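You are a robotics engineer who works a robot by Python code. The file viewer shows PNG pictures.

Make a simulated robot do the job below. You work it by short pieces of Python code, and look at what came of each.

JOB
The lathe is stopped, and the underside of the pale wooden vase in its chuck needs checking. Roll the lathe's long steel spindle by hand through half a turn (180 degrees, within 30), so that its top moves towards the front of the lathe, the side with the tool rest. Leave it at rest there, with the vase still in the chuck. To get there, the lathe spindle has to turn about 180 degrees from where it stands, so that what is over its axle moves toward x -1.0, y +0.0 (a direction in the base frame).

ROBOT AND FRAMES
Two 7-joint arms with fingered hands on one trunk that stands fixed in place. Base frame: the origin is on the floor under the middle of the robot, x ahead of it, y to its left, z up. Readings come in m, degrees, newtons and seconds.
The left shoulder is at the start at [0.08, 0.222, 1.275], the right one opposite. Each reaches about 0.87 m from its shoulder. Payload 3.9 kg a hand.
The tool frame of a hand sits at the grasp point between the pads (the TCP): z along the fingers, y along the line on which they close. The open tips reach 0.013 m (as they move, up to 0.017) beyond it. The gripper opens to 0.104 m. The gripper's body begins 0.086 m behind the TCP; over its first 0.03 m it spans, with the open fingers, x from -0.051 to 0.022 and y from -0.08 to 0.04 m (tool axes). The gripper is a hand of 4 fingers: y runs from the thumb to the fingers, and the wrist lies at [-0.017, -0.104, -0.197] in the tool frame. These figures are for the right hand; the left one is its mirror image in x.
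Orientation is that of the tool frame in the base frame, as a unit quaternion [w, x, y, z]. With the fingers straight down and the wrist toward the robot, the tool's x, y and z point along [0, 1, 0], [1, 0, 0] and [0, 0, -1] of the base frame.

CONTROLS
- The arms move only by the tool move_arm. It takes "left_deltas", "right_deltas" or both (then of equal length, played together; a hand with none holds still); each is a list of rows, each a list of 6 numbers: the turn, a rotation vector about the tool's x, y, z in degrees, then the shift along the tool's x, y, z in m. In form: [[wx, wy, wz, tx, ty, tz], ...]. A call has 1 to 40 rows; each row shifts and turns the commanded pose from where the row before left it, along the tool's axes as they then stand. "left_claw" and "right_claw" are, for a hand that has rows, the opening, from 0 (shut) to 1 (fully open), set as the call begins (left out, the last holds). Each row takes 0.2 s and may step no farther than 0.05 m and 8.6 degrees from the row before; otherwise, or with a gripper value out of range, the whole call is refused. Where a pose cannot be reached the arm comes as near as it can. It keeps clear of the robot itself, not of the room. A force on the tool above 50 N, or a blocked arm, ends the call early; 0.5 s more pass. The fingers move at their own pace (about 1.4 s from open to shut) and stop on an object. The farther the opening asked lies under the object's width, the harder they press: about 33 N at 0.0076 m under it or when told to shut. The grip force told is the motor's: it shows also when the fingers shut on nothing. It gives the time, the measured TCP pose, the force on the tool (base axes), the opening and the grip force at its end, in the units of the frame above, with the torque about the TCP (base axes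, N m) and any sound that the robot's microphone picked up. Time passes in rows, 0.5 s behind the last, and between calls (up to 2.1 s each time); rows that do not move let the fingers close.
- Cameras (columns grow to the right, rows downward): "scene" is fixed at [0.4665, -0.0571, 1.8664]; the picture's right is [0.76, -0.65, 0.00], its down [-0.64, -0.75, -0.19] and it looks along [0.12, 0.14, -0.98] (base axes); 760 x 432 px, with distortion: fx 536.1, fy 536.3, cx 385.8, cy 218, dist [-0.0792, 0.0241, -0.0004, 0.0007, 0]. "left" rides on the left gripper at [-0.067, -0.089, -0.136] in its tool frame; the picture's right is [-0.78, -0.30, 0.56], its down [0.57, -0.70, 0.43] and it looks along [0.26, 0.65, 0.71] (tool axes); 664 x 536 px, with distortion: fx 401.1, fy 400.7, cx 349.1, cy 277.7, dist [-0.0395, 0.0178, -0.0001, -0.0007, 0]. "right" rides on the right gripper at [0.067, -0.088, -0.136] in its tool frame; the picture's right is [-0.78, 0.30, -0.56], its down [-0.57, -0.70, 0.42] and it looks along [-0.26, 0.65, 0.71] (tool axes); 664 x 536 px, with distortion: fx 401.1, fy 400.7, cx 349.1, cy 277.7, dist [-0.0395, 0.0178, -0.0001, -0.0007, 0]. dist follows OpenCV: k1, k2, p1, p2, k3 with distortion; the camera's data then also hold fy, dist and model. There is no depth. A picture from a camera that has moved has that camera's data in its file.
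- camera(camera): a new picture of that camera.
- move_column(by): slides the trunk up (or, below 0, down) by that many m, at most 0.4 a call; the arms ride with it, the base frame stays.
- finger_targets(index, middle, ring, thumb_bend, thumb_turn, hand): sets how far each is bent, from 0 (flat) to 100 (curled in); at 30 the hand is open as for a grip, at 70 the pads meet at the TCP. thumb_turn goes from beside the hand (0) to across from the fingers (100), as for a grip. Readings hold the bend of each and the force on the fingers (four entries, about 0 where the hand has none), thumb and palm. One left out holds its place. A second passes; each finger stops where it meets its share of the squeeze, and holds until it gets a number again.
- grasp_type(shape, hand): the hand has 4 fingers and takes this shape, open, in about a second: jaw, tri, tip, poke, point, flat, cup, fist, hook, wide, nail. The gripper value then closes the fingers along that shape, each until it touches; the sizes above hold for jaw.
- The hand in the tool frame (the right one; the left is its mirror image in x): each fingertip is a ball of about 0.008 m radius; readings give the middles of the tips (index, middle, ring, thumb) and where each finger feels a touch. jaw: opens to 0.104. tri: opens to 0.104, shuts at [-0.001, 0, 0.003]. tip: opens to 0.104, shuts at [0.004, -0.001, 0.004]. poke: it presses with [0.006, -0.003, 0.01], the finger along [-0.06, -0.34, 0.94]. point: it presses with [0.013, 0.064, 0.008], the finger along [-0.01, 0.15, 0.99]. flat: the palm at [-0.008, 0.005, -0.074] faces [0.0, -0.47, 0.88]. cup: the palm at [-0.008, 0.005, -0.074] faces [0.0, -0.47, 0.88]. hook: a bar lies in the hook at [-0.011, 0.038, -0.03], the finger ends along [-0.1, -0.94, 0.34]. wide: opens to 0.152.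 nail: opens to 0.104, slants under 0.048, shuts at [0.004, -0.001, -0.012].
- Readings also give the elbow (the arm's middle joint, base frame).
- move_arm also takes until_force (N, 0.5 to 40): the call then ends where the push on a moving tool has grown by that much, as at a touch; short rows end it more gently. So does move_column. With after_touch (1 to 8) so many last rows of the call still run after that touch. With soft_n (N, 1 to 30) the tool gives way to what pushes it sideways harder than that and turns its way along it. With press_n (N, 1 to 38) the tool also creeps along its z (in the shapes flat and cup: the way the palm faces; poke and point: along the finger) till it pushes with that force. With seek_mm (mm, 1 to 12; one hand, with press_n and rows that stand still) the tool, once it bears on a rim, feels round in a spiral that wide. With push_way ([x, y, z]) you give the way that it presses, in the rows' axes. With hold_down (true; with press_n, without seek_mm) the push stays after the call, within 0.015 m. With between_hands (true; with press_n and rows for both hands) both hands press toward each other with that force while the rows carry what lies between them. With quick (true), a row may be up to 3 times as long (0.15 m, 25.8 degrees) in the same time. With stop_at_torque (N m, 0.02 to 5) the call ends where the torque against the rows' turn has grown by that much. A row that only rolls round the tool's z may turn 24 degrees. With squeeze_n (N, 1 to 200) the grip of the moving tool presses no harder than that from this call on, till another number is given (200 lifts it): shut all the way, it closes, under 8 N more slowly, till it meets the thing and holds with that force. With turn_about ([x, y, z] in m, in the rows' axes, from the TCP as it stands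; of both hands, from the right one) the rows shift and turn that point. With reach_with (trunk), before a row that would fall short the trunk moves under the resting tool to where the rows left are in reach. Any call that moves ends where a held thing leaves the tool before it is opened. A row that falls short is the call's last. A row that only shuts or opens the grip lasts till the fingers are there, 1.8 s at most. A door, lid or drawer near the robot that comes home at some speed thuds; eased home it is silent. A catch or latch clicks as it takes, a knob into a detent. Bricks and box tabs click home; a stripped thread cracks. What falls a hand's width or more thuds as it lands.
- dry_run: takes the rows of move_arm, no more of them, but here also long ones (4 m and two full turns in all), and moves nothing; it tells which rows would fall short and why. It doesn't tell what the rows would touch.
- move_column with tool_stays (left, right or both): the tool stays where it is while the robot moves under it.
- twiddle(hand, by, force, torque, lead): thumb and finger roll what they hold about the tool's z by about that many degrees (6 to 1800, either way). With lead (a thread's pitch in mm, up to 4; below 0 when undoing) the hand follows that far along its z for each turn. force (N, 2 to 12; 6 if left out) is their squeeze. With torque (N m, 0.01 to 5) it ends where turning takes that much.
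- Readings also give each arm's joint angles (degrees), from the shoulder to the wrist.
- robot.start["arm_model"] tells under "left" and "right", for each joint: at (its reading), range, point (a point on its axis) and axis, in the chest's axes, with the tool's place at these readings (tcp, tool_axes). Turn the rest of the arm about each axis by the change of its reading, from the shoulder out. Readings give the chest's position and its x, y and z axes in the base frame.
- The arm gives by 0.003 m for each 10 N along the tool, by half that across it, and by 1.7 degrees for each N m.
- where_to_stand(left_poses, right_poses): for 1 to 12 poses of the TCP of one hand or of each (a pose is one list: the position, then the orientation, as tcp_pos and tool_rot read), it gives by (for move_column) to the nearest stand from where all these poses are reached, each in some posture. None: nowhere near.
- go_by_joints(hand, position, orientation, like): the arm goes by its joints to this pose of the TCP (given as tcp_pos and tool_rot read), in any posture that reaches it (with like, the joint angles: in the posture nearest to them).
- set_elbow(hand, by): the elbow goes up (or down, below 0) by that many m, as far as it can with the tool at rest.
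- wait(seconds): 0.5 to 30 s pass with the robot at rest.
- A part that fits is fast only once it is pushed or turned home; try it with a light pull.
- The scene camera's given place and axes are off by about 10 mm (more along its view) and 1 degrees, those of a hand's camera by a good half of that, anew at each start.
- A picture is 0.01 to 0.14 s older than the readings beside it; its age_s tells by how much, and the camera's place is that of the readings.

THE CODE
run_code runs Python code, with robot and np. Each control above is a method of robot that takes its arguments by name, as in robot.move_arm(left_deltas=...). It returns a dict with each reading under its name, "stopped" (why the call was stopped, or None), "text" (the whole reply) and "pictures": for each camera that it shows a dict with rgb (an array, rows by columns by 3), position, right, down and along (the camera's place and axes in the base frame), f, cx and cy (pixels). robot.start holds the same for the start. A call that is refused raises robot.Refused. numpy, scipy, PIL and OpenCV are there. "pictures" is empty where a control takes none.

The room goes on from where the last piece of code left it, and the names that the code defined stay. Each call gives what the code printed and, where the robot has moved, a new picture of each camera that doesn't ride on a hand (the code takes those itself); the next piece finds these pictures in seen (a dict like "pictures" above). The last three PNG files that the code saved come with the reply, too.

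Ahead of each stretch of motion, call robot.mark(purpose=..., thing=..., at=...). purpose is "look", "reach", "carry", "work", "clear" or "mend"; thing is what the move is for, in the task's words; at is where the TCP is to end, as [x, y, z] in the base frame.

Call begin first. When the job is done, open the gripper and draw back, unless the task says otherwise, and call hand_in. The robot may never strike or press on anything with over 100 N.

Request:
begin()

```text
The code runs in /workdir/runs/start0.
time_s: 0.0
left_tcp_pos: [0.5255, 0.3145, 1.2097]
left_tool_rot: [-0.001, 0.707, 0.707, -0.001]
left_force: [0.4, -0.1, 0.7]
left_moment: [-0.02, 0.0, 0.0]
left_gripper_width: 0.1038
left_gripper_force: 0.0
left_shape: jaw
left_bend: [30.0, 30.0, 30.0, 30.0, 98.0]
left_finger forces: [0.0, 0.1, 0.1, 0.0, 0.1, 0.1]
left_fingertips: [[-0.0113, 0.0596, 0.0027], [0.0114, 0.0602, 0.0043], [0.0349, 0.0599, 0.0], [0.0004, -0.0593, 0.0009]]
left_joint angles: [28.0, 54.8, 5.0, 126.9, 54.9, -106.6, 34.5]
left_elbow: [0.2129, 0.4484, 1.1502]
right_tcp_pos: [0.5595, -0.2313, 1.171]
right_tool_rot: [0.0, 0.707, 0.707, -0.001]
right_force: [0.4, -0.4, -1.3]
right_moment: [0.0, 0.02, 0.01]
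right_gripper_width: 0.1038
right_gripper_force: 0.1
right_shape: jaw
right_bend: [30.0, 30.0, 30.0, 30.0, 98.0]
right_finger forces: [0.0, 0.0, 0.0, 0.0, 0.0, 0.0]
right_fingertips: [[0.0118, 0.059, 0.003], [-0.0112, 0.0601, 0.0038], [-0.0347, 0.0585, -0.0006], [0.0006, -0.0597, 0.0009]]
right_joint angles: [40.9, 71.7, -24.8, 127.1, 59.6, -86.9, 54.4]
right_elbow: [0.2217, -0.4744, 1.2333]
trunk travel left (down, up): [-0.725, 0.215]
chest position: [0.0008, 0.0001, 1.2719]
chest axes: [[1.0, -0.0002, -0.0002], [0.0002, 1.0, 0.0], [0.0002, 0.0, 1.0]]
at 0 s; pictures: scene
```

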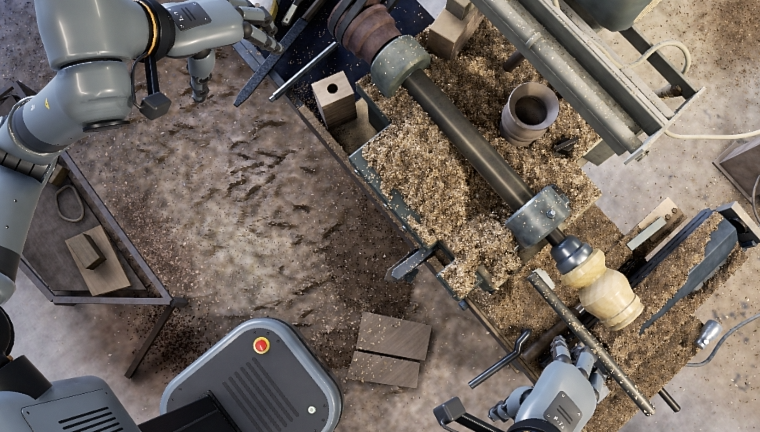

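```python
from PIL import Image
import cv2
print(robot.start.keys())
print(robot.start['arm_model'])
P={}
for c in ['scene','left','right']:
    r=robot.camera(camera=c)
    p=r['pictures'][c]; P[c]=p
    print(c,{k:v for k,v in p.items() if k!='rgb'})
Image.fromarray(P['scene']['rgb']).resize((1520,864),Image.LANCZOS).save('s.png')
Image.fromarray(P['left']['rgb']).save('l.png')
Image.fromarray(P['right']['rgb']).save('r.png')
```

```text
dict_keys(['stopped', 'text', 'time_s', 'left_tcp_pos', 'left_tool_rot', 'left_force', 'left_moment', 'left_gripper_width', 'left_gripper_force', 'left_shape', 'left_bend', 'left_finger forces', 'left_fingertips', 'left_joint angles', 'left_elbow', 'right_tcp_pos', 'right_tool_rot', 'right_force', 'right_moment', 'right_gripper_width', 'right_gripper_force', 'right_shape', 'right_bend', 'right_finger forces', 'right_fingertips', 'right_joint angles', 'right_elbow', 'trunk travel left (down, up)', 'chest position', 'chest axes', 'pictures', 'arm_model'])
{'left': {'at': [28.03, 54.84, 5.05, 126.85, 54.85, -106.56, 34.51], 'range': [[-66.0, 170.0], [-23.0, 147.0], [-147.0, 147.0], [2.0, 144.0], [-164.0, 164.0], [-115.0, 115.0], [-172.0, 172.0]], 'point': [[0.0698, 0.1535, 0.0001], [0.0794, 0.2223, 0.0024], [0.1117, 0.2909, -0.0399], [0.2125, 0.4482, -0.1232], [0.2868, 0.4064, -0.049], [0.4213, 0.3314, 0.1348], [0.4544, 0.3313, 0.0909]], 'axis': [[0.0001, -0.9553, -0.2955], [0.8826, -0.1389, 0.4491], [-0.3721, -0.7901, 0.4871], [0.3637, -0.6069, -0.7067], [-0.4601, 0.5426, -0.7028], [-0.4528, -0.8243, -0.3399], [-0.6008, 0.0005, 0.7994]], 'slides': [False, False, False, False, False, False, False], 'tcp': [0.5255, 0.3144, -0.0618], 'tool_axes': [[-0.0001, 1.0, -0.0007], [1.0, 0.0001, -0.0012], [-0.0012, -0.0007, -1.0]]}, 'right': {'at':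 [40.9, 71.74, -24.79, 127.05, 59.58, -86.86, 54.35], 'range': [[-66.0, 170.0], [-23.0, 147.0], [-147.0, 147.0], [2.0, 144.0], [-164.0, 164.0], [-115.0, 115.0], [-172.0, 172.0]], 'point': [[0.0698, -0.1536, 0.0001], [0.0832, -0.2216, 0.0049], [0.1162, -0.3003, -0.0106], [0.2201, -0.4742, -0.0392], [0.2997, -0.4013, -0.0055], [0.455, -0.2491, 0.0956], [0.4881, -0.249, 0.0517]], 'axis': [[-0.0001, -0.9553, 0.2955], [-0.7558, -0.1935, -0.6256], [0.3798, -0.9078, -0.178], [-0.1675, -0.2567, 0.9519], [0.4973, 0.8117, 0.3064], [0.6493, -0.5824, 0.4891], [0.6018, 0.0002, -0.7987]], 'slides': [False, False, False, False, False, False, False], 'tcp': [0.5594, -0.2322, -0.1009], 'tool_axes': [[-0.0005, 1.0, -0.0001], [1.0, 0.0005, -0.0001], [-0.0001, -0.0001, -1.0]]}}
scene {'position': array([ 0.4665, -0.0571,  1.8664]), 'right': array([ 0.7618, -0.6478,  0.    ]), 'down': array([-0.6364, -0.7484, -0.1868]), 'along': array([ 0.121 ,  0.1423, -0.9824]), 'f': 536.1, 'cx': 385.8, 'cy': 218.0, 'fy': 536.3, 'dist': array([-0.0792,  0.0241, -0.0004,  0.0007,  0.    ]), 'model': 'radial', 'age_s': 0.042}
left {'position': array([0.4388, 0.2486, 1.3493]), 'right': array([-0.2973, -0.7758, -0.5566]), 'down': array([-0.7023,  0.5726, -0.423 ]), 'along': array([ 0.6468,  0.265 , -0.715 ]), 'f': 401.1, 'cx': 349.1, 'cy': 277.7, 'fy': 400.7, 'dist': array([-0.0395,  0.0178, -0.0001, -0.0007,  0.    ]), 'model': 'radial', 'age_s': 0.021}
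right {'position': array([ 0.4701, -0.166 ,  1.3067]), 'right': array([ 0.2973, -0.7759,  0.5565]), 'down': array([-0.7012, -0.573 , -0.4243]), 'along': array([ 0.6481, -0.2641, -0.7143]), 'f': 401.1, 'cx': 349.1, 'cy': 277.7, 'fy': 400.7, 'dist': array([-0.0395,  0.0178, -0.0001, -0.0007,  0.    ]), 'model': 'radial', 'age_s': 0.023}
at 0 s; pictures: s.png, l.png, r.png
```

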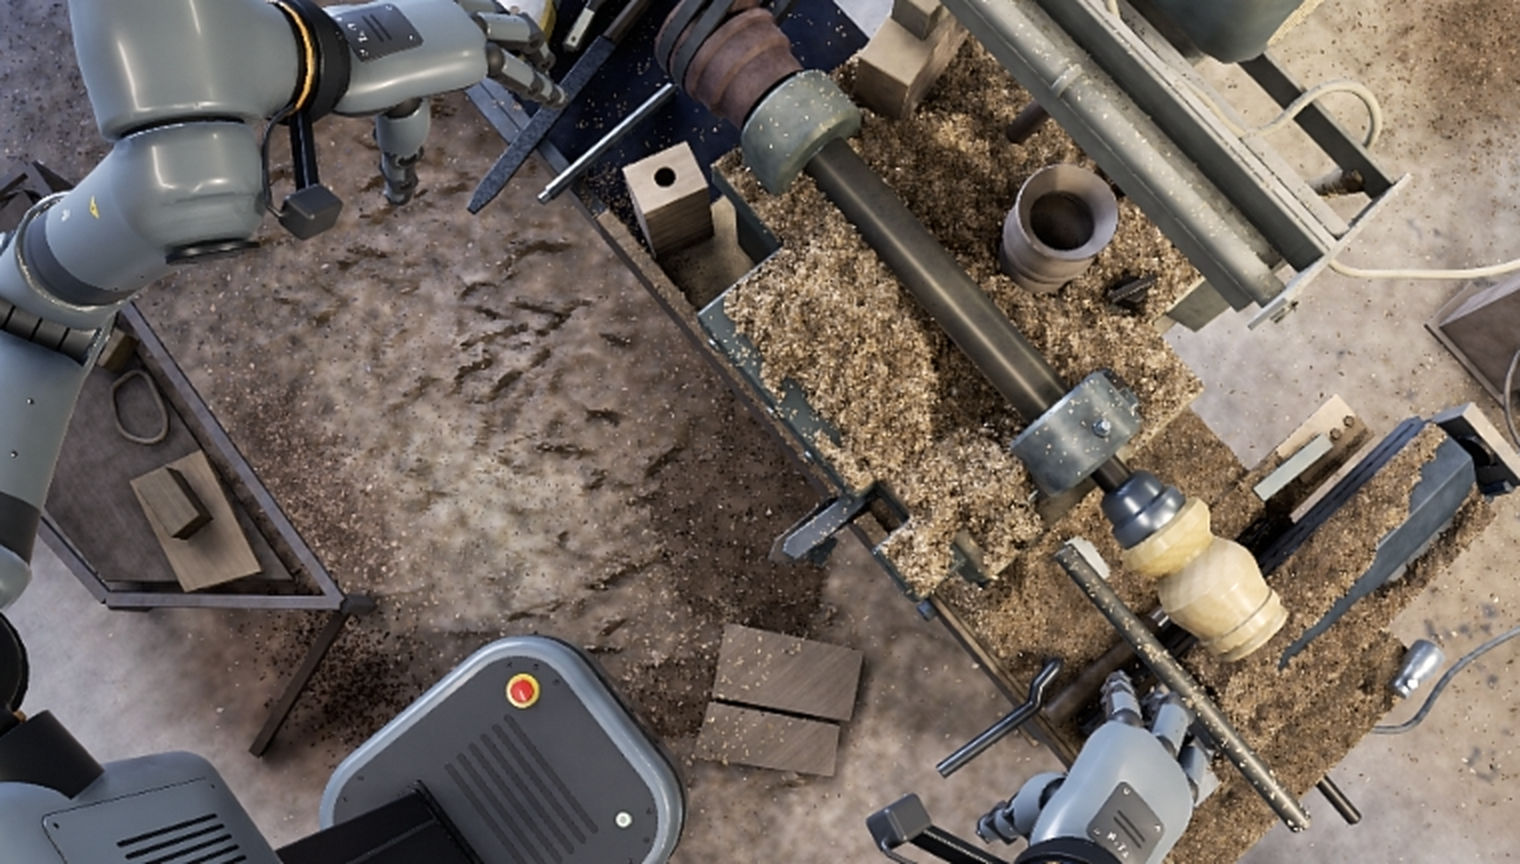

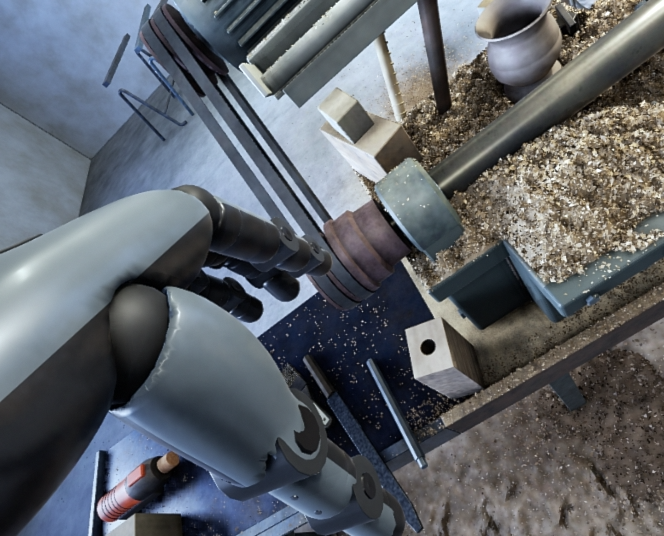

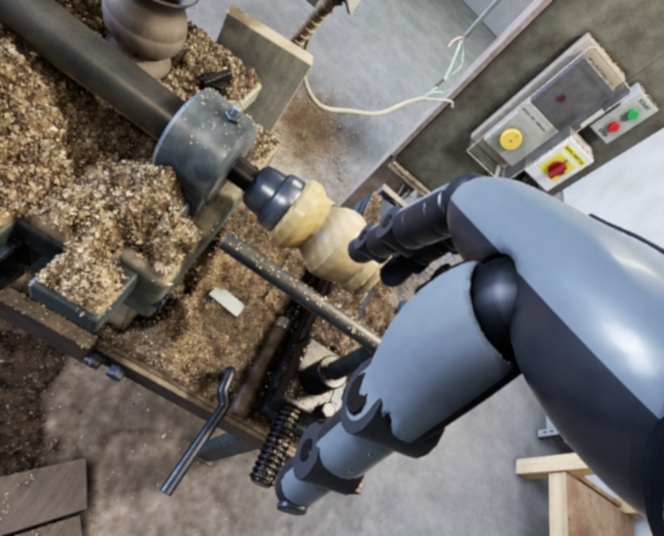

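```python
def K(p): return np.array([[p['f'],0,p['cx']],[0,p.get('fy',p['f']),p['cy']],[0,0,1.]])
def Rm(p): return np.array([p['right'],p['down'],p['along']])
def ray(p,u,v):
    x=cv2.undistortPoints(np.array([[[u,v]]],float),K(p),np.array(p['dist'],float))[0,0]
    d=Rm(p).T@np.array([x[0],x[1],1]); return np.array(p['position']),d/np.linalg.norm(d)
def proj(p,X):
    X=np.atleast_2d(X); c=(X-p['position'])@Rm(p).T
    return cv2.projectPoints(c,np.zeros(3),np.zeros(3),K(p),np.array(p['dist'],float))[0][:,0]
def tri(*rs):
    A=np.zeros((3,3));b=np.zeros(3)
    for o,d in rs:
        M=np.eye(3)-np.outer(d,d);A+=M;b+=M@o
    X=np.linalg.solve(A,b)
    return X,[np.linalg.norm(np.cross(X-o,d)) for o,d in rs]
def crop(p,x0,y0,x1,y1,s,name,pts=None,g=1.0):
    im=p['rgb'][y0:y1,x0:x1]
    im=(255*(im/255.)**g).astype(np.uint8)
    im=cv2.resize(im,None,fx=s,fy=s,interpolation=cv2.INTER_CUBIC).copy()
    for x in range((x0//20+1)*20,x1,20):
        X=int((x-x0+.5)*s); cv2.line(im,(X,0),(X,8),(255,255,0),1); cv2.putText(im,str(x),(X-12,20),0,0.4,(255,255,0),1)
    for y in range((y0//20+1)*20,y1,20):
        Y=int((y-y0+.5)*s); cv2.line(im,(0,Y),(8,Y),(255,255,0),1); cv2.putText(im,str(y),(10,Y+4),0,0.4,(255,255,0),1)
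    if pts is not None:
        for u,v in pts: cv2.circle(im,(int((u-x0+.5)*s),int((v-y0+.5)*s)),2,(255,0,0),-1)
    Image.fromarray(im).save(name)
crop(P['scene'],360,20,660,340,4,'s.png',g=.75)
crop(P['left'],360,0,664,280,4,'l.png',g=.75)
crop(P['right'],0,0,400,320,3,'r.png',g=.75)
```

```text
at 0 s; pictures: s.png, l.png, r.png
```

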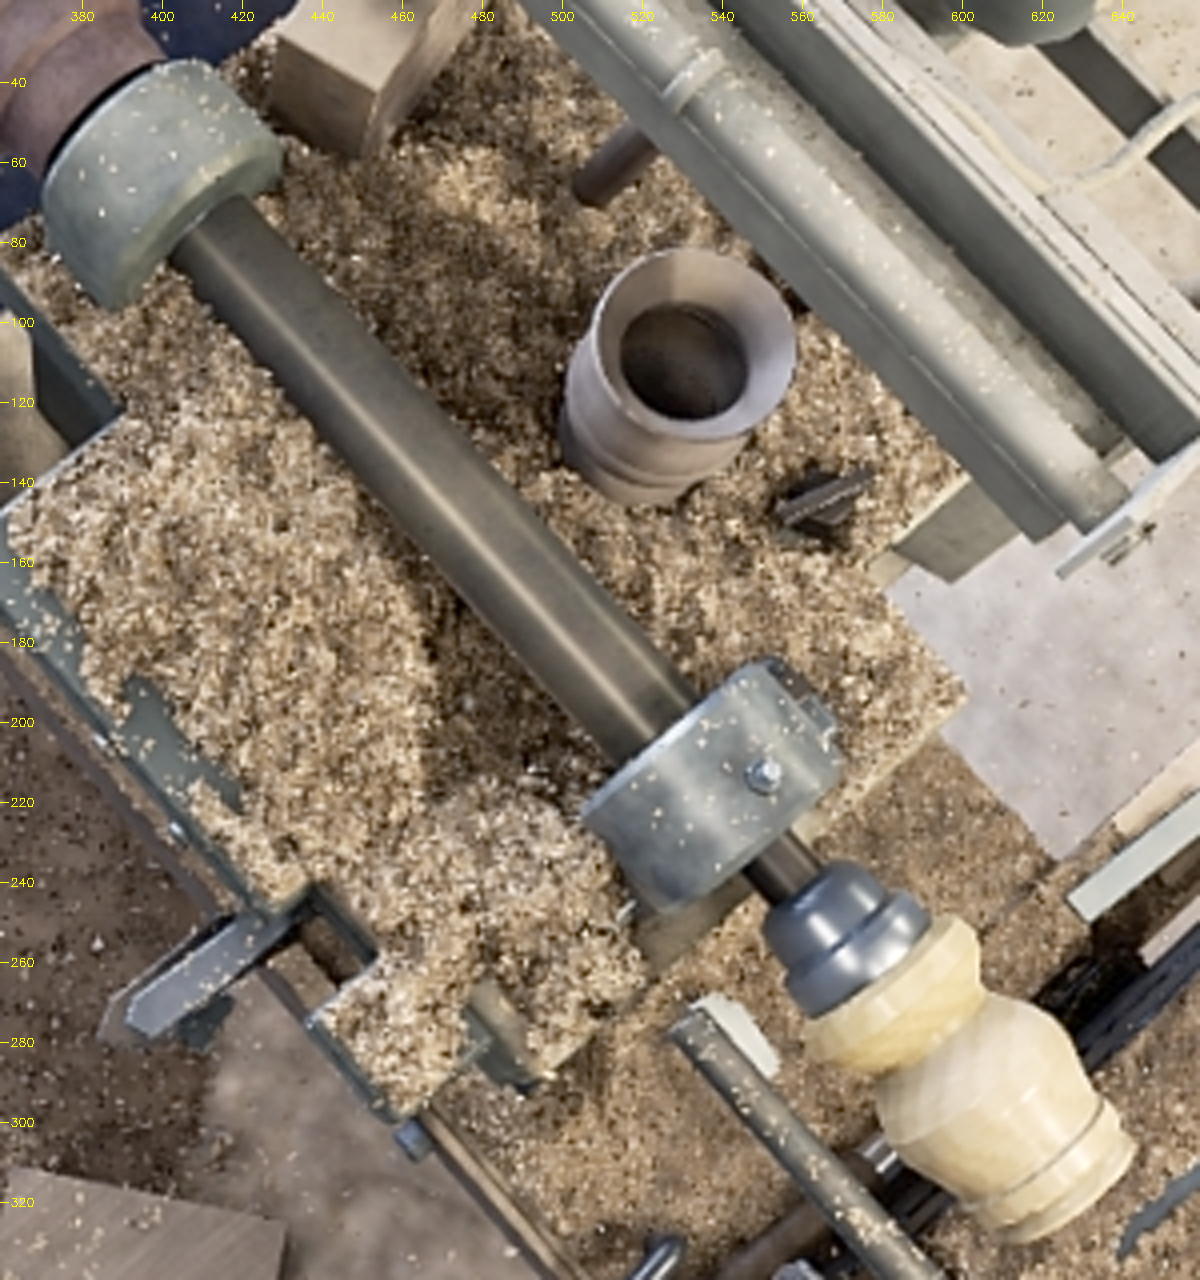

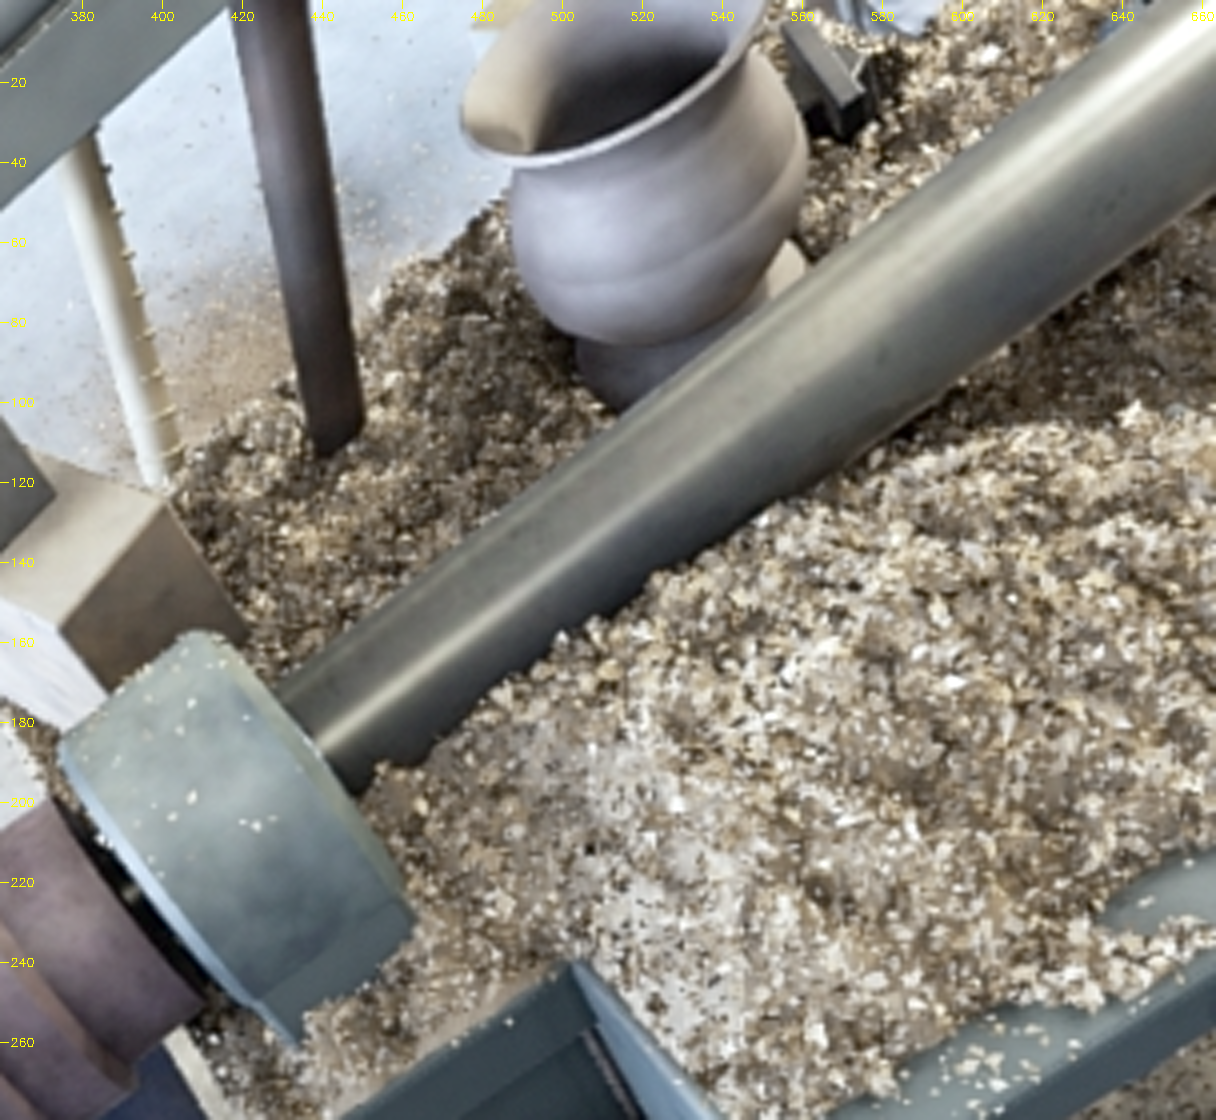

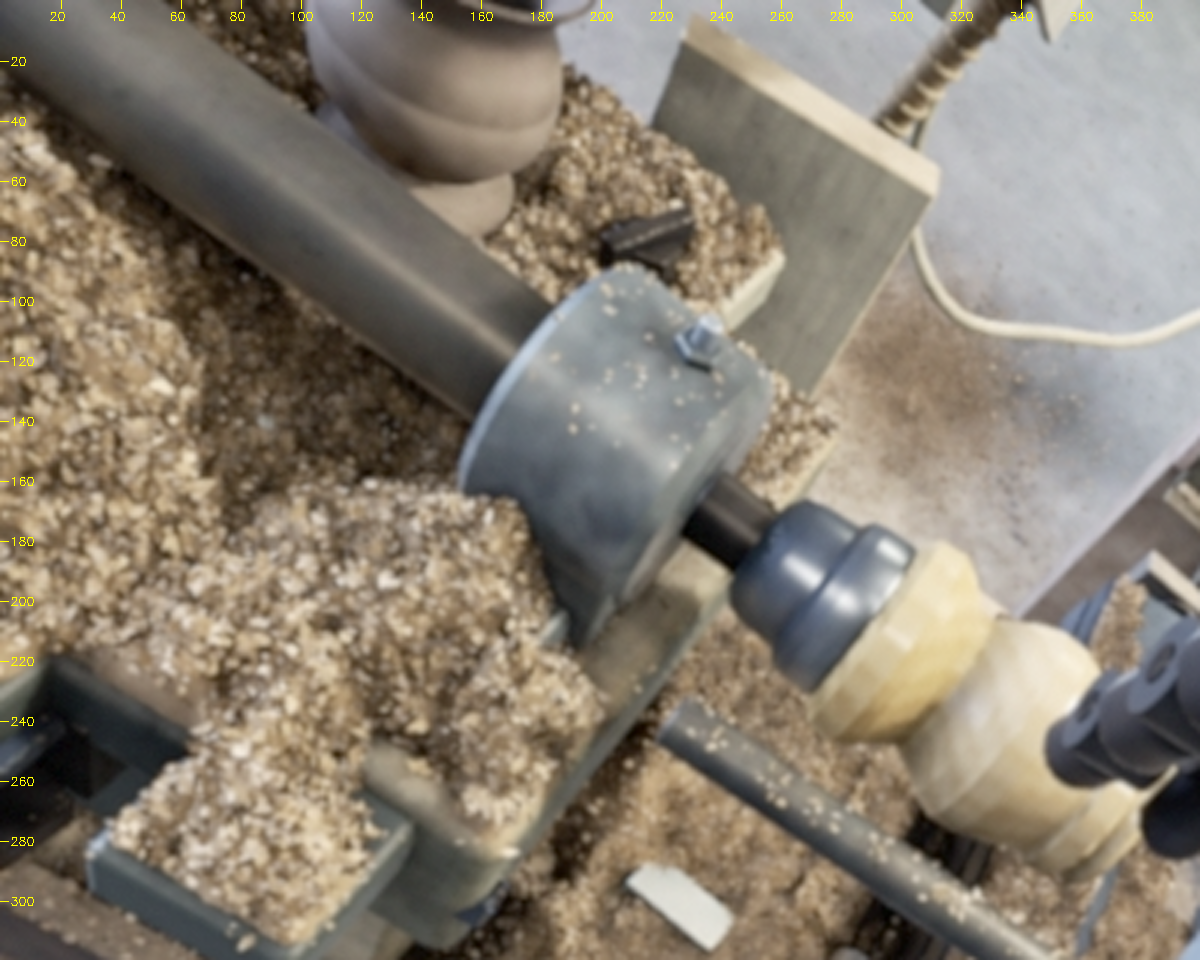

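```python
from scipy.optimize import least_squares
S=lambda x,y:(360+x/4-.5,20+y/4-.5)
L=lambda x,y:(360+x/4-.5,y/4-.5)
R=lambda x,y:(x/3-.5,y/3-.5)
E={'scene':[S(248,198),S(470,440),S(697,697),S(175,262),S(400,527),S(620,762)],
   'left':[L(275,688),L(620,415),L(900,205),L(1150,5),L(850,462),L(1050,315),L(1210,198)],
   'right':[R(175,5),R(330,128),R(550,303),R(160,197),R(330,315),R(470,418)]}
def res(x,cams):
    a=np.array([x[0],0,x[1]]);d=np.array([x[2],1,x[3]]);d/=np.linalg.norm(d)
    out=[]
    for c in cams:
        for uv in E[c]:
            o,r=ray(P[c],*uv);n=np.cross(r,d);n/=np.linalg.norm(n)
            out.append(abs((o-a)@n)-x[4])
    return out
for cams in [['scene','left','right'],['scene','left'],['scene','right']]:
    s=least_squares(lambda x:res([x[0],x[1],0,0,x[2]],cams),[.75,1,.025]);print(cams,s.x.round(4),np.round(s.fun,4))
    s=least_squares(lambda x:res(x,cams),[.75,1,0,0,.025]);print(cams,s.x.round(4),np.round(s.fun,4))
print('nipple',tri(ray(P['scene'],*S(768,772)),ray(P['right'],*R(708,325))))
print('rest end',tri(ray(P['scene'],*S(685,1022)),ray(P['right'],*R(675,722))))
print('hole',tri(ray(P['scene'],332.3,88),ray(P['left'],427.5,346.5)))
print('black',tri(ray(P['scene'],*S(782,517)),ray(P['right'],*R(607,245)),ray(P['left'],*L(850,100))))
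print('corner',tri(ray(P['scene'],*S(312,1020)),ray(P['right'],*R(92,850))))
print('corner2',tri(ray(P['scene'],*S(122,412)),ray(P['left'],*L(578,960))))
print('pipe foot',tri(ray(P['scene'],*S(590,195)),ray(P['left'],*L(335,440))))
```

```text
Traceback (most recent call last):
  File "code3", line 18, in <module>
    s=least_squares(lambda x:res([x[0],x[1],0,0,x[2]],cams),[.75,1,.025]);print(cams,s.x.round(4),np.round(s.fun,4))
  File "code3", line 18, in <lambda>
    s=least_squares(lambda x:res([x[0],x[1],0,0,x[2]],cams),[.75,1,.025]);print(cams,s.x.round(4),np.round(s.fun,4))
                             ~~~^^^^^^^^^^^^^^^^^^^^^^^^^^^
  File "code3", line 10, in res
    a=np.array([x[0],0,x[1]]);d=np.array([x[2],1,x[3]]);d/=np.linalg.norm(d)
                                                        ^^^^^^^^^^^^^^^^^^^^
numpy._core._exceptions._UFuncOutputCastingError: Cannot cast ufunc 'divide' output from dtype('float64') to dtype('int64') with casting rule 'same_kind'
at 0 s; pictures: none, as the robot has not moved
```

```python
def res(x,cams):
    a=np.array([x[0],0,x[1]],float);d=np.array([x[2],1,x[3]],float);d/=np.linalg.norm(d)
    out=[]
    for c in cams:
        for uv in E[c]:
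            o,r=ray(P[c],*uv);n=np.cross(r,d);n/=np.linalg.norm(n)
            out.append(abs((o-a)@n)-x[4])
    return out
for cams in [['scene','left','right'],['scene','left'],['scene','right']]:
    s=least_squares(lambda x:res([x[0],x[1],0,0,x[2]],cams),[.75,1,.025]);print(cams,s.x.round(4),np.round(s.fun,4))
    s=least_squares(lambda x:res(x,cams),[.75,1,0,0,.025]);print(cams,s.x.round(4),np.round(s.fun,4))
print('nipple',tri(ray(P['scene'],*S(768,772)),ray(P['right'],*R(708,325))))
print('rest end',tri(ray(P['scene'],*S(685,1022)),ray(P['right'],*R(675,722))))
print('hole',tri(ray(P['scene'],332.3,88),ray(P['left'],427.5,346.5)))
print('black',tri(ray(P['scene'],*S(782,517)),ray(P['right'],*R(607,245)),ray(P['left'],*L(850,100))))
print('corner',tri(ray(P['scene'],*S(312,1020)),ray(P['right'],*R(92,850))))
print('corner2',tri(ray(P['scene'],*S(122,412)),ray(P['left'],*L(578,960))))
print('pipe foot',tri(ray(P['scene'],*S(590,195)),ray(P['left'],*L(335,440))))
```

```text
['scene', 'left', 'right'] [0.7605 1.0201 0.0219] [ 0.0008 -0.0003 -0.0032 -0.0041  0.0015 -0.0004  0.0026  0.0039  0.0026
  0.0038 -0.0027 -0.0026 -0.0025 -0.0026 -0.0032 -0.0043  0.0046  0.0031
  0.0031]
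['scene', 'left', 'right'] [0.759  1.0207 0.0098 0.0176 0.0215] [-0.0009  0.0001 -0.0006 -0.0018  0.0016 -0.0022 -0.001   0.0025  0.0027
  0.0052 -0.0015 -0.0025 -0.003  -0.003  -0.0026 -0.0023  0.0051  0.0025
  0.0017]
['scene', 'left'] [0.7582 1.0267 0.0214] [ 0.0012  0.0001 -0.0028 -0.0037  0.0018 -0.     -0.0002  0.0011 -0.0002
  0.001   0.0005  0.0006  0.0008]
['scene', 'left'] [ 0.7565  1.0284  0.0222 -0.0209  0.0214] [-0.0007  0.0001 -0.0009 -0.0016  0.0018 -0.002  -0.0002  0.0011 -0.0002
  0.0009  0.0006  0.0006  0.0006]
['scene', 'right'] [0.7631 1.0126 0.0218] [ 0.0012  0.     -0.0029 -0.0038  0.0018 -0.0001  0.0013  0.0008 -0.0004
  0.0017  0.0001  0.0002]
['scene', 'right'] [ 0.7613  1.0143  0.0187 -0.011   0.0217] [-0.0007  0.0001 -0.0009 -0.0016  0.0018 -0.002   0.001   0.0007 -0.0001
  0.002   0.     -0.0002]
nipple (array([ 0.76102147, -0.09830082,  1.07378266]), [np.float64(0.000548737848985033), np.float64(0.0005487378489850729)])
rest end (array([ 0.68945219, -0.15482154,  1.00736248]), [np.float64(3.0263692742003736e-05), np.float64(3.0263692741942235e-05)])
hole (array([0.67743913, 0.35428429, 0.88639186]), [np.float64(0.003920293633026265), np.float64(0.003920293633026384)])
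black (array([ 0.88689645, -0.02139207,  0.9754883 ]), [np.float64(0.0065941338849216866), np.float64(0.0023714546252796126), np.float64(0.008380328904384818)])
corner (array([ 0.58486707, -0.05859878,  0.96031316]), [np.float64(0.0038263345510315197), np.float64(0.0038263345510315713)])
corner2 (array([0.70005726, 0.20571704, 0.95562729]), [np.float64(0.003738139990204568), np.float64(0.003738139990204623)])
pipe foot (array([0.93180176, 0.14979786, 0.96570251]), [np.float64(0.008951765917109345), np.float64(0.00895176591710941)])
at 0 s; pictures: none, as the robot has not moved
```

```python
from scipy.spatial.transform import Rotation as Rot
# average several stills for less grain
A={}
for c in ['scene','left','right']:
    ims=[robot.camera(camera=c)['pictures'][c]['rgb'].astype(np.float32) for i in range(4)]
    A[c]=dict(P[c]);A[c]['rgb']=np.mean(ims,0).astype(np.uint8)
def ortho(p,z,x0=0.55,x1=1.0,y0=-0.3,y1=0.35,res_=0.001):
    xs=np.arange(x1,x0,-res_);ys=np.arange(y1,y0,-res_)
    X,Y=np.meshgrid(xs,ys,indexing='ij')
    pts=np.stack([X,Y,np.full_like(X,z)],-1).reshape(-1,3)
    c=(pts-p['position'])@Rm(p).T
    x=c[:,0]/c[:,2];y=c[:,1]/c[:,2];r2=x*x+y*y;k1,k2,p1,p2,k3=p['dist']
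    f=1+k1*r2+k2*r2*r2
    u=p['f']*(x*f+2*p1*x*y+p2*(r2+2*x*x))+p['cx'];v=p['fy']*(y*f+p1*(r2+2*y*y)+2*p2*x*y)+p['cy']
    u=u.reshape(X.shape).astype(np.float32);v=v.reshape(X.shape).astype(np.float32)
    return cv2.remap(p['rgb'],u,v,cv2.INTER_CUBIC),u,v
O={c:ortho(A[c],0.98) for c in A}
Image.fromarray(np.vstack([np.hstack([O['scene'][0],O['left'][0]]),np.hstack([O['right'][0],O['right'][0]*0])])).save('o.png')
```

```text
at 0 s; pictures: o.png
```

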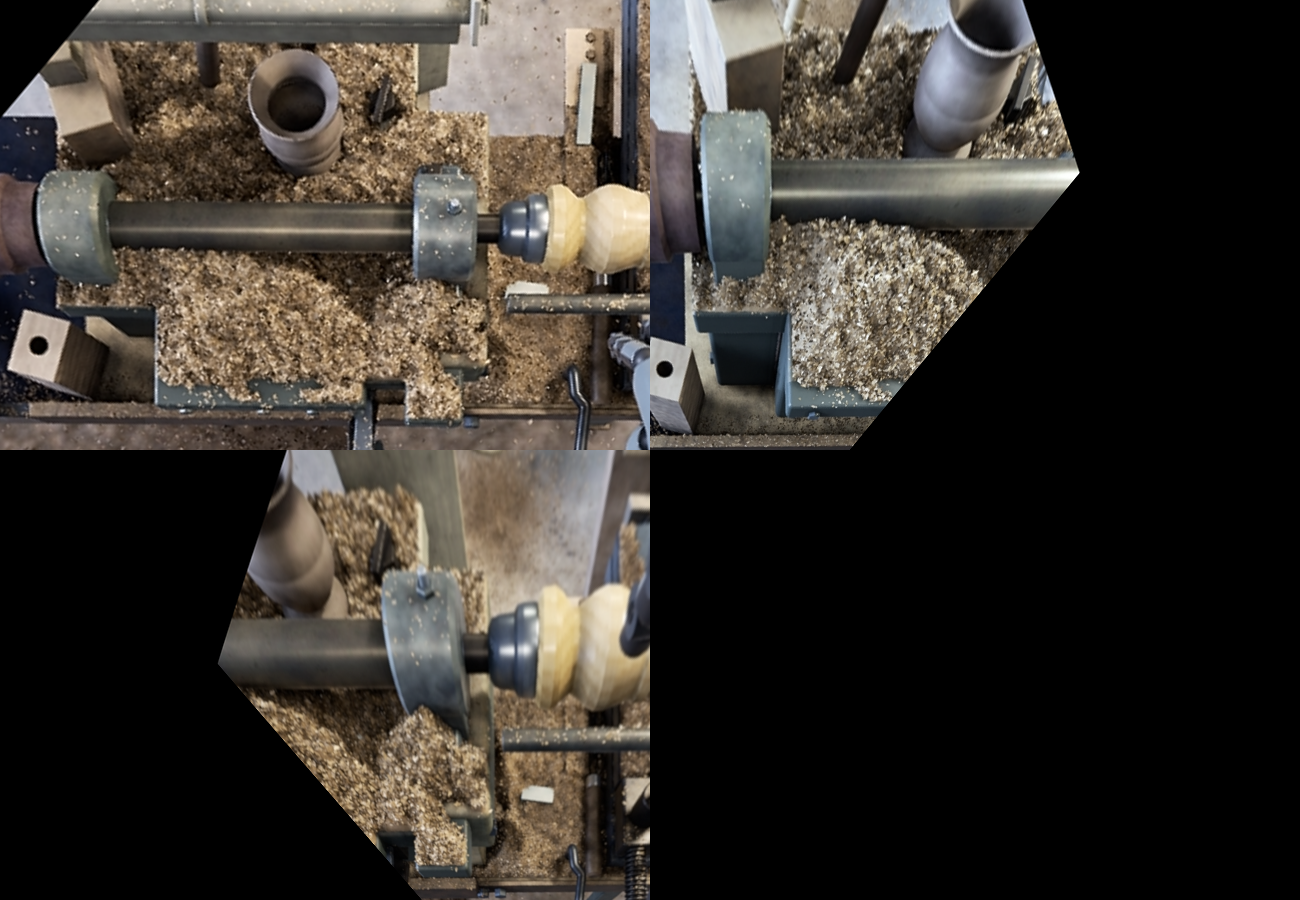

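```python
def gray(im):
    g=cv2.cvtColor(im,cv2.COLOR_RGB2GRAY).astype(np.float32)
    return cv2.GaussianBlur(g,(0,0),0.9)-cv2.GaussianBlur(g,(0,0),5)
M=[]
Gs=gray(O['scene'][0])
for c in ['left','right']:
    G=gray(O[c][0]);val=O[c][0].sum(2)>0
    h=11;w=32
    for i in range(h+w,450-h-w,8):
        for j in range(h+w,650-h-w,8):
            if not val[i-h:i+h+1,j-h:j+h+1].all(): continue
            t=G[i-h:i+h+1,j-h:j+h+1]
            if t.std()<4: continue
            m=cv2.matchTemplate(Gs[i-h-w:i+h+w+1,j-h-w:j+h+w+1],t,cv2.TM_CCOEFF_NORMED)
            _,mx,_,(a,b)=cv2.minMaxLoc(m)
            m2=m.copy();m2[max(0,b-4):b+5,max(0,a-4):a+5]=-1
            if mx>0.5 and mx-m2.max()>0.12:
                ii,jj=i+b-w,j+a-w
                M.append((c,(O['scene'][1][ii,jj],O['scene'][2][ii,jj]),(O[c][1][i,j],O[c][2][i,j]),mx))
print(len(M))
pts=[]
for c,a,b,mx in M:
    r1=ray(P['scene'],*a);r2=ray(P[c],*b)
    X,e=tri(r1,r2);n=np.cross(r1[1],r2[1]);n/=np.linalg.norm(n)
    pts.append([*X,(r1[0]-r2[0])@n,c=='left'])
pts=np.array(pts)
im=cv2.resize(O['scene'][0],None,fx=2.4,fy=2.4)//2
for k in (0,1):
    q=pts[pts[:,4]==k];print(k,len(q),np.percentile(q[:,3],[10,50,90]))
used=[]
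for X in pts:
    u,v=(0.35-X[1])*2400,(1-X[0])*2400
    if any(abs(u-a)<30 and abs(v-b)<14 for a,b in used):continue
    used.append((u,v))
    cv2.putText(im,'%d'%(X[2]*1000),(int(u)-12,int(v)+4),0,0.4,(255,255,0) if X[4] else (0,255,255),1)
Image.fromarray(im).save('o.png')
```

```text
341
0 187 [-0.0085241   0.00099547  0.01236835]
1 154 [-0.02053134  0.00861395  0.01308408]
at 0 s; pictures: o.png
```

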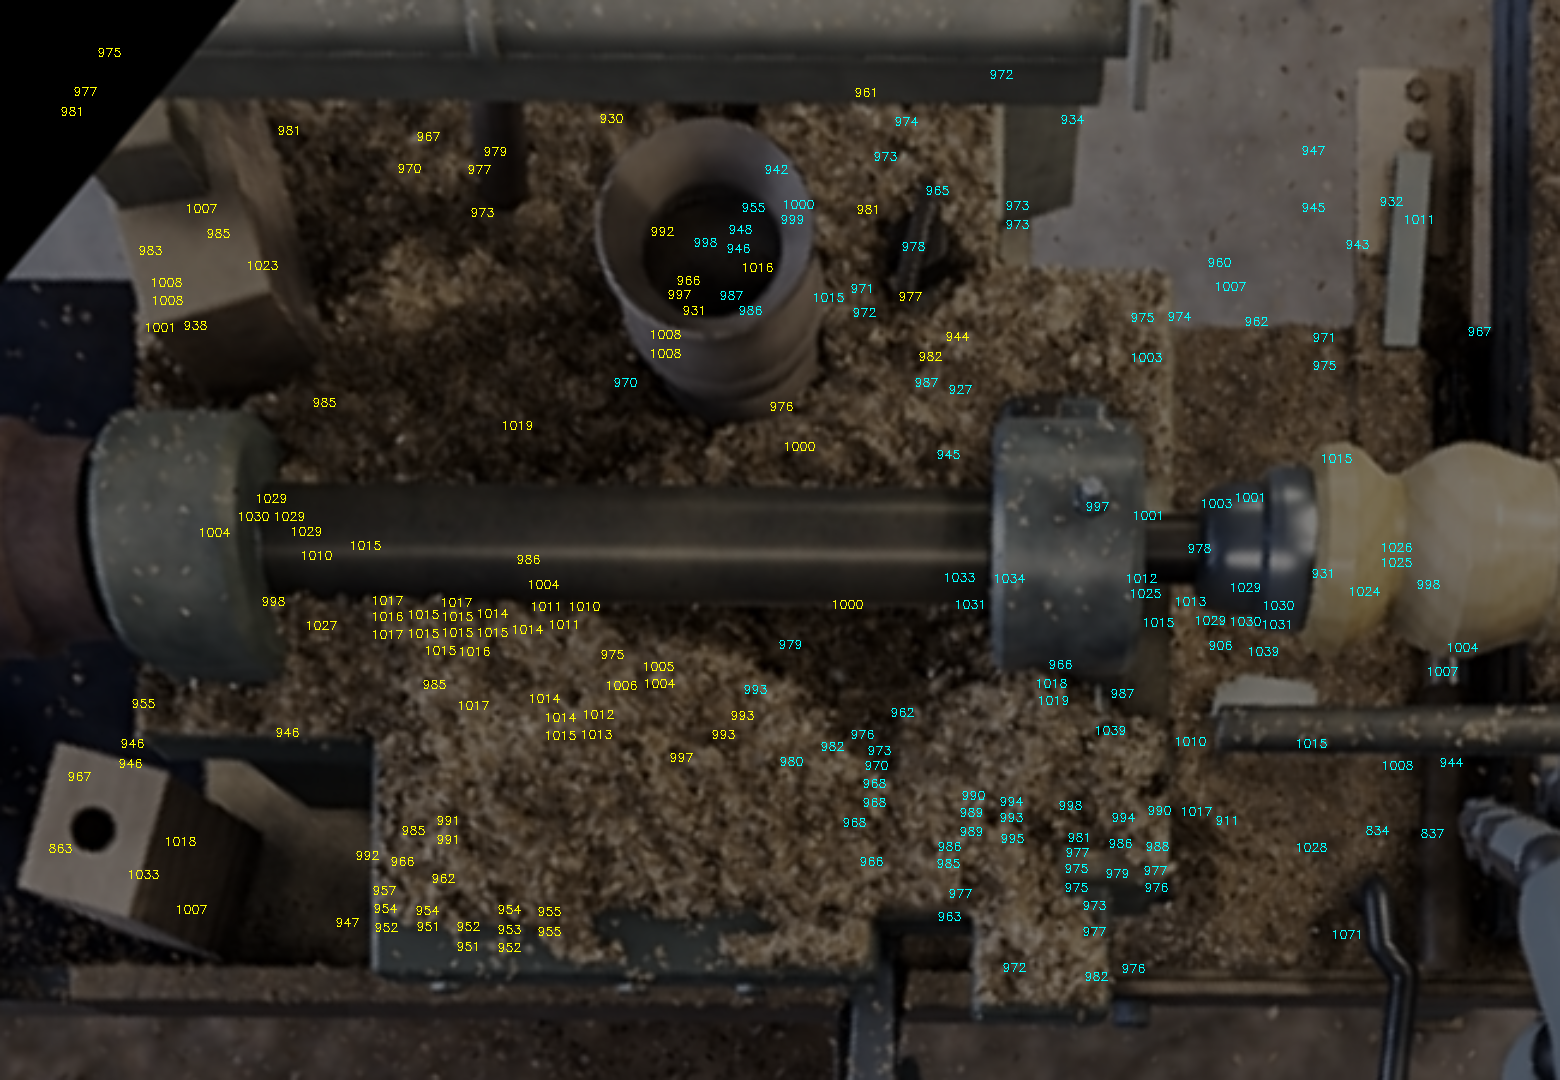

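```python
def adj(p,x):
    q=dict(p);Rr=Rot.from_rotvec(x[3:6]).as_matrix()
    q['position']=p['position']+x[:3]
    for k in ['right','down','along']:q[k]=Rr@p[k]
    return q
good=[m for m,X in zip(M,pts) if (m[0]=='left' and 0.005<X[3]<0.014) or (m[0]=='right' and -0.008<X[3]<0.009)]
print(len(good))
def und(p,uv):
    x=cv2.undistortPoints(np.array(uv,float).reshape(-1,1,2),K(p),np.array(p['dist'],float))[:,0]
    x=np.c_[x,np.ones(len(x))];return x/np.linalg.norm(x,axis=1)[:,None]
GG={c:(und(P['scene'],[m[1] for m in good if m[0]==c]),und(P[c],[m[2] for m in good if m[0]==c])) for c in ['left','right']}
EE={c:und(P[c],[e for k,e in enumerate(E[c]) if not(c=='scene' and k in(2,3))]) for c in E}
T3=[dict(scene=S(782,517),right=R(607,245),left=L(850,100))]
def cams(x): return {c:adj(A[c],x[6*i:6*i+6]) for i,c in enumerate(['scene','left','right'])}
def f(x):
    C=cams(x);o=[]
    for c in GG:
        d1=GG[c][0]@Rm(C['scene']);d2=GG[c][1]@Rm(C[c]);n=np.cross(d1,d2);n/=np.linalg.norm(n,axis=1)[:,None]
        e=n@(C['scene']['position']-C[c]['position'])/0.001
        o+=list(e/(1+e*e)**0.45)
    a=np.array([x[18],0,x[19]]);d=np.array([x[21],1,0.]);d/=np.linalg.norm(d)
    for c in EE:
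        n=np.cross(EE[c]@Rm(C[c]),d);n/=np.linalg.norm(n,axis=1)[:,None]
        o+=list((abs(n@(C[c]['position']-a))-x[20])/0.0007)
    sg=[.006,.006,.01]+[np.radians(.6)]*3+([.0035]*3+[np.radians(.35)]*3)*2
    o+=list(x[:18]/sg);o.append(x[21]/0.02)
    return np.array(o)
x0=np.r_[np.zeros(18),.76,1.02,.022,0]
def f0(x):
    return f(x)
x0[0:3]=0
best=None
rng=np.random.default_rng(0)
for t in range(25):
    xi=x0.copy();xi[:18]+=rng.normal(size=18)*0.004*(t>0)
    s=least_squares(f,xi,x_scale=0.01)
    if best is None or s.cost<best.cost:best=s
s=best;print(s.cost,s.x[:18].reshape(3,6).round(4),s.x[18:].round(4))
C=cams(s.x);xb=s.x.copy()
zs=np.arange(0.93,1.06,0.002)
def ncc(a,b,sg=4):
    g=lambda x:cv2.GaussianBlur(x,(0,0),sg)
    return g(a*b)/np.sqrt(g(a*a)*g(b*b)+1)
vol={'left':[],'right':[]}
for z in zs:
    oo={c:ortho(C[c],z,y0=-0.15,y1=0.28,x0=0.58,x1=0.95)[0] for c in C}
    gs=gray(oo['scene'])
    for c in vol: vol[c].append(ncc(gs,gray(oo[c]),5)*(oo[c].sum(2)>0))
V=np.maximum(np.array(vol['left']),np.array(vol['right']))
H=zs[V.argmax(0)];Q=V.max(0)
im=cv2.resize(ortho(C['scene'],1.0,y0=-0.15,y1=0.28,x0=0.58,x1=0.95)[0],None,fx=3,fy=3)//2
for i in range(5,H.shape[0],8):
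    for j in range(5,H.shape[1],12):
        if Q[i,j]>0.42: cv2.putText(im,'%d'%round(H[i,j]*1000),(j*3-12,i*3+4),0,0.36,(255,255,0),1)
for y in np.arange(-0.14,0.28,0.02): cv2.putText(im,'%.2f'%y,(int((0.28-y)*3000)-14,12),0,0.4,(0,255,255),1)
for x in np.arange(0.6,0.95,0.02): cv2.putText(im,'%.2f'%x,(0,int((0.95-x)*3000)+4),0,0.4,(0,255,255),1)
Image.fromarray(im).save('o.png')
```

```text
225
60.82927119870241 [[ 0.0016  0.0012 -0.0052 -0.0002 -0.0095  0.0123]
 [ 0.0027 -0.0004 -0.006  -0.0035  0.0034 -0.002 ]
 [-0.0032 -0.0001  0.0066  0.0005 -0.001   0.0004]] [ 0.7729  1.0069  0.023  -0.0103]
at 0 s; pictures: o.png
```

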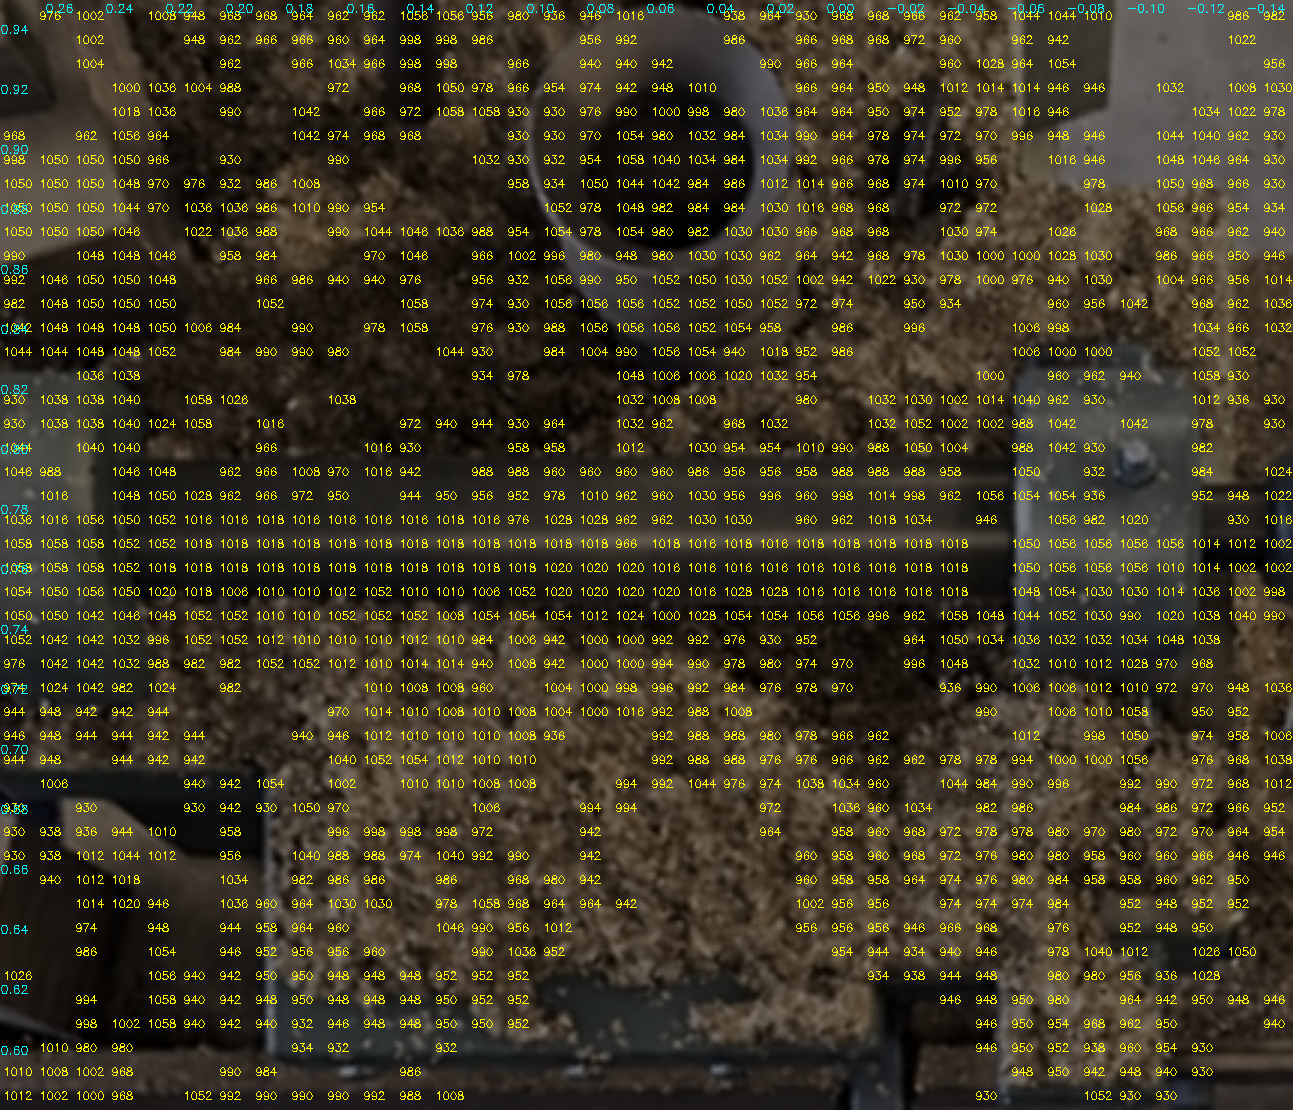

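```python
def avg(c,n=8):
    ps=[robot.camera(camera=c)['pictures'][c] for i in range(n)]
    p=dict(ps[0]);p['rgb']=np.mean([q['rgb'].astype(np.float32) for q in ps],0)
    return p
REF={c:avg(c,12) for c in ['scene','left','right']}
def enh(p,x0,y0,x1,y1,s,gain=5,sg=5):
    im=p['rgb'][y0:y1,x0:x1].astype(np.float32)
    b=cv2.GaussianBlur(im,(0,0),sg)
    im=np.clip(b*0.6+40+(im-b)*gain,0,255).astype(np.uint8)
    return cv2.resize(im,None,fx=s,fy=s,interpolation=cv2.INTER_CUBIC)
Image.fromarray(np.hstack([enh(REF['scene'],540,225,660,345,6,4),enh(REF['right'],235,155,395,315,4.5,4)])).save('s.png')
Image.fromarray(np.hstack([enh(REF['scene'],310,0,430,120,6,4),enh(REF['left'],290,170,450,330,4.5,4)])).save('l.png')
# vase rim
for nm,X in [('rim',None)]:
    pass
rimS=[S(686,248),S(797,345),S(700,436),S(594,345),S(620,275),S(765,275),S(770,410),S(620,412)]
rimL=[L(462,120),L(500,162),L(560,163),L(660,120),L(730,60),L(500,30)]
def fr(x):
    o=[]
    for c,l in (('scene',rimS),('left',rimL)):
        for uv in l:
            a,d=ray(C[c],*uv);X=a+d*(x[2]-a[2])/d[2];o.append(np.hypot(X[0]-x[0],X[1]-x[1])-x[3])
    return o
s=least_squares(fr,[.86,.05,1.08,.04]);print('dark vase rim',s.x.round(3),np.round(s.fun,3))
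def Rq(q): return Rot.from_quat([q[1],q[2],q[3],q[0]])
def quat(Rr):
    q=Rr.as_quat();return [float(q[3]),float(q[0]),float(q[1]),float(q[2])]
Rdown=Rot.from_matrix(np.array([[0,1,0],[1,0,0],[0,0,-1.]]).T)
Rg=Rot.from_rotvec([0,-np.radians(13),0])*Rdown
print(Rg.apply([0,-.47,.88]),Rg.apply([0,.88,.47]))
print(robot.where_to_stand(left_poses=[[.75,.145,1.04]+quat(Rg),[.75,.145,.98]+quat(Rg),[.67,.145,1.0]+quat(Rg)])['text'])
```

```text
dark vase rim [0.876 0.054 1.056 0.042] [-0.001  0.    -0.002 -0.001 -0.001  0.001 -0.001  0.002 -0.001 -0.
  0.001  0.001 -0.     0.002]
[-0.259997    0.         -0.96317265] [ 0.96317265  0.         -0.259997  ]
by: -0.1
at 0 s; pictures: scene, s.png, l.png
```

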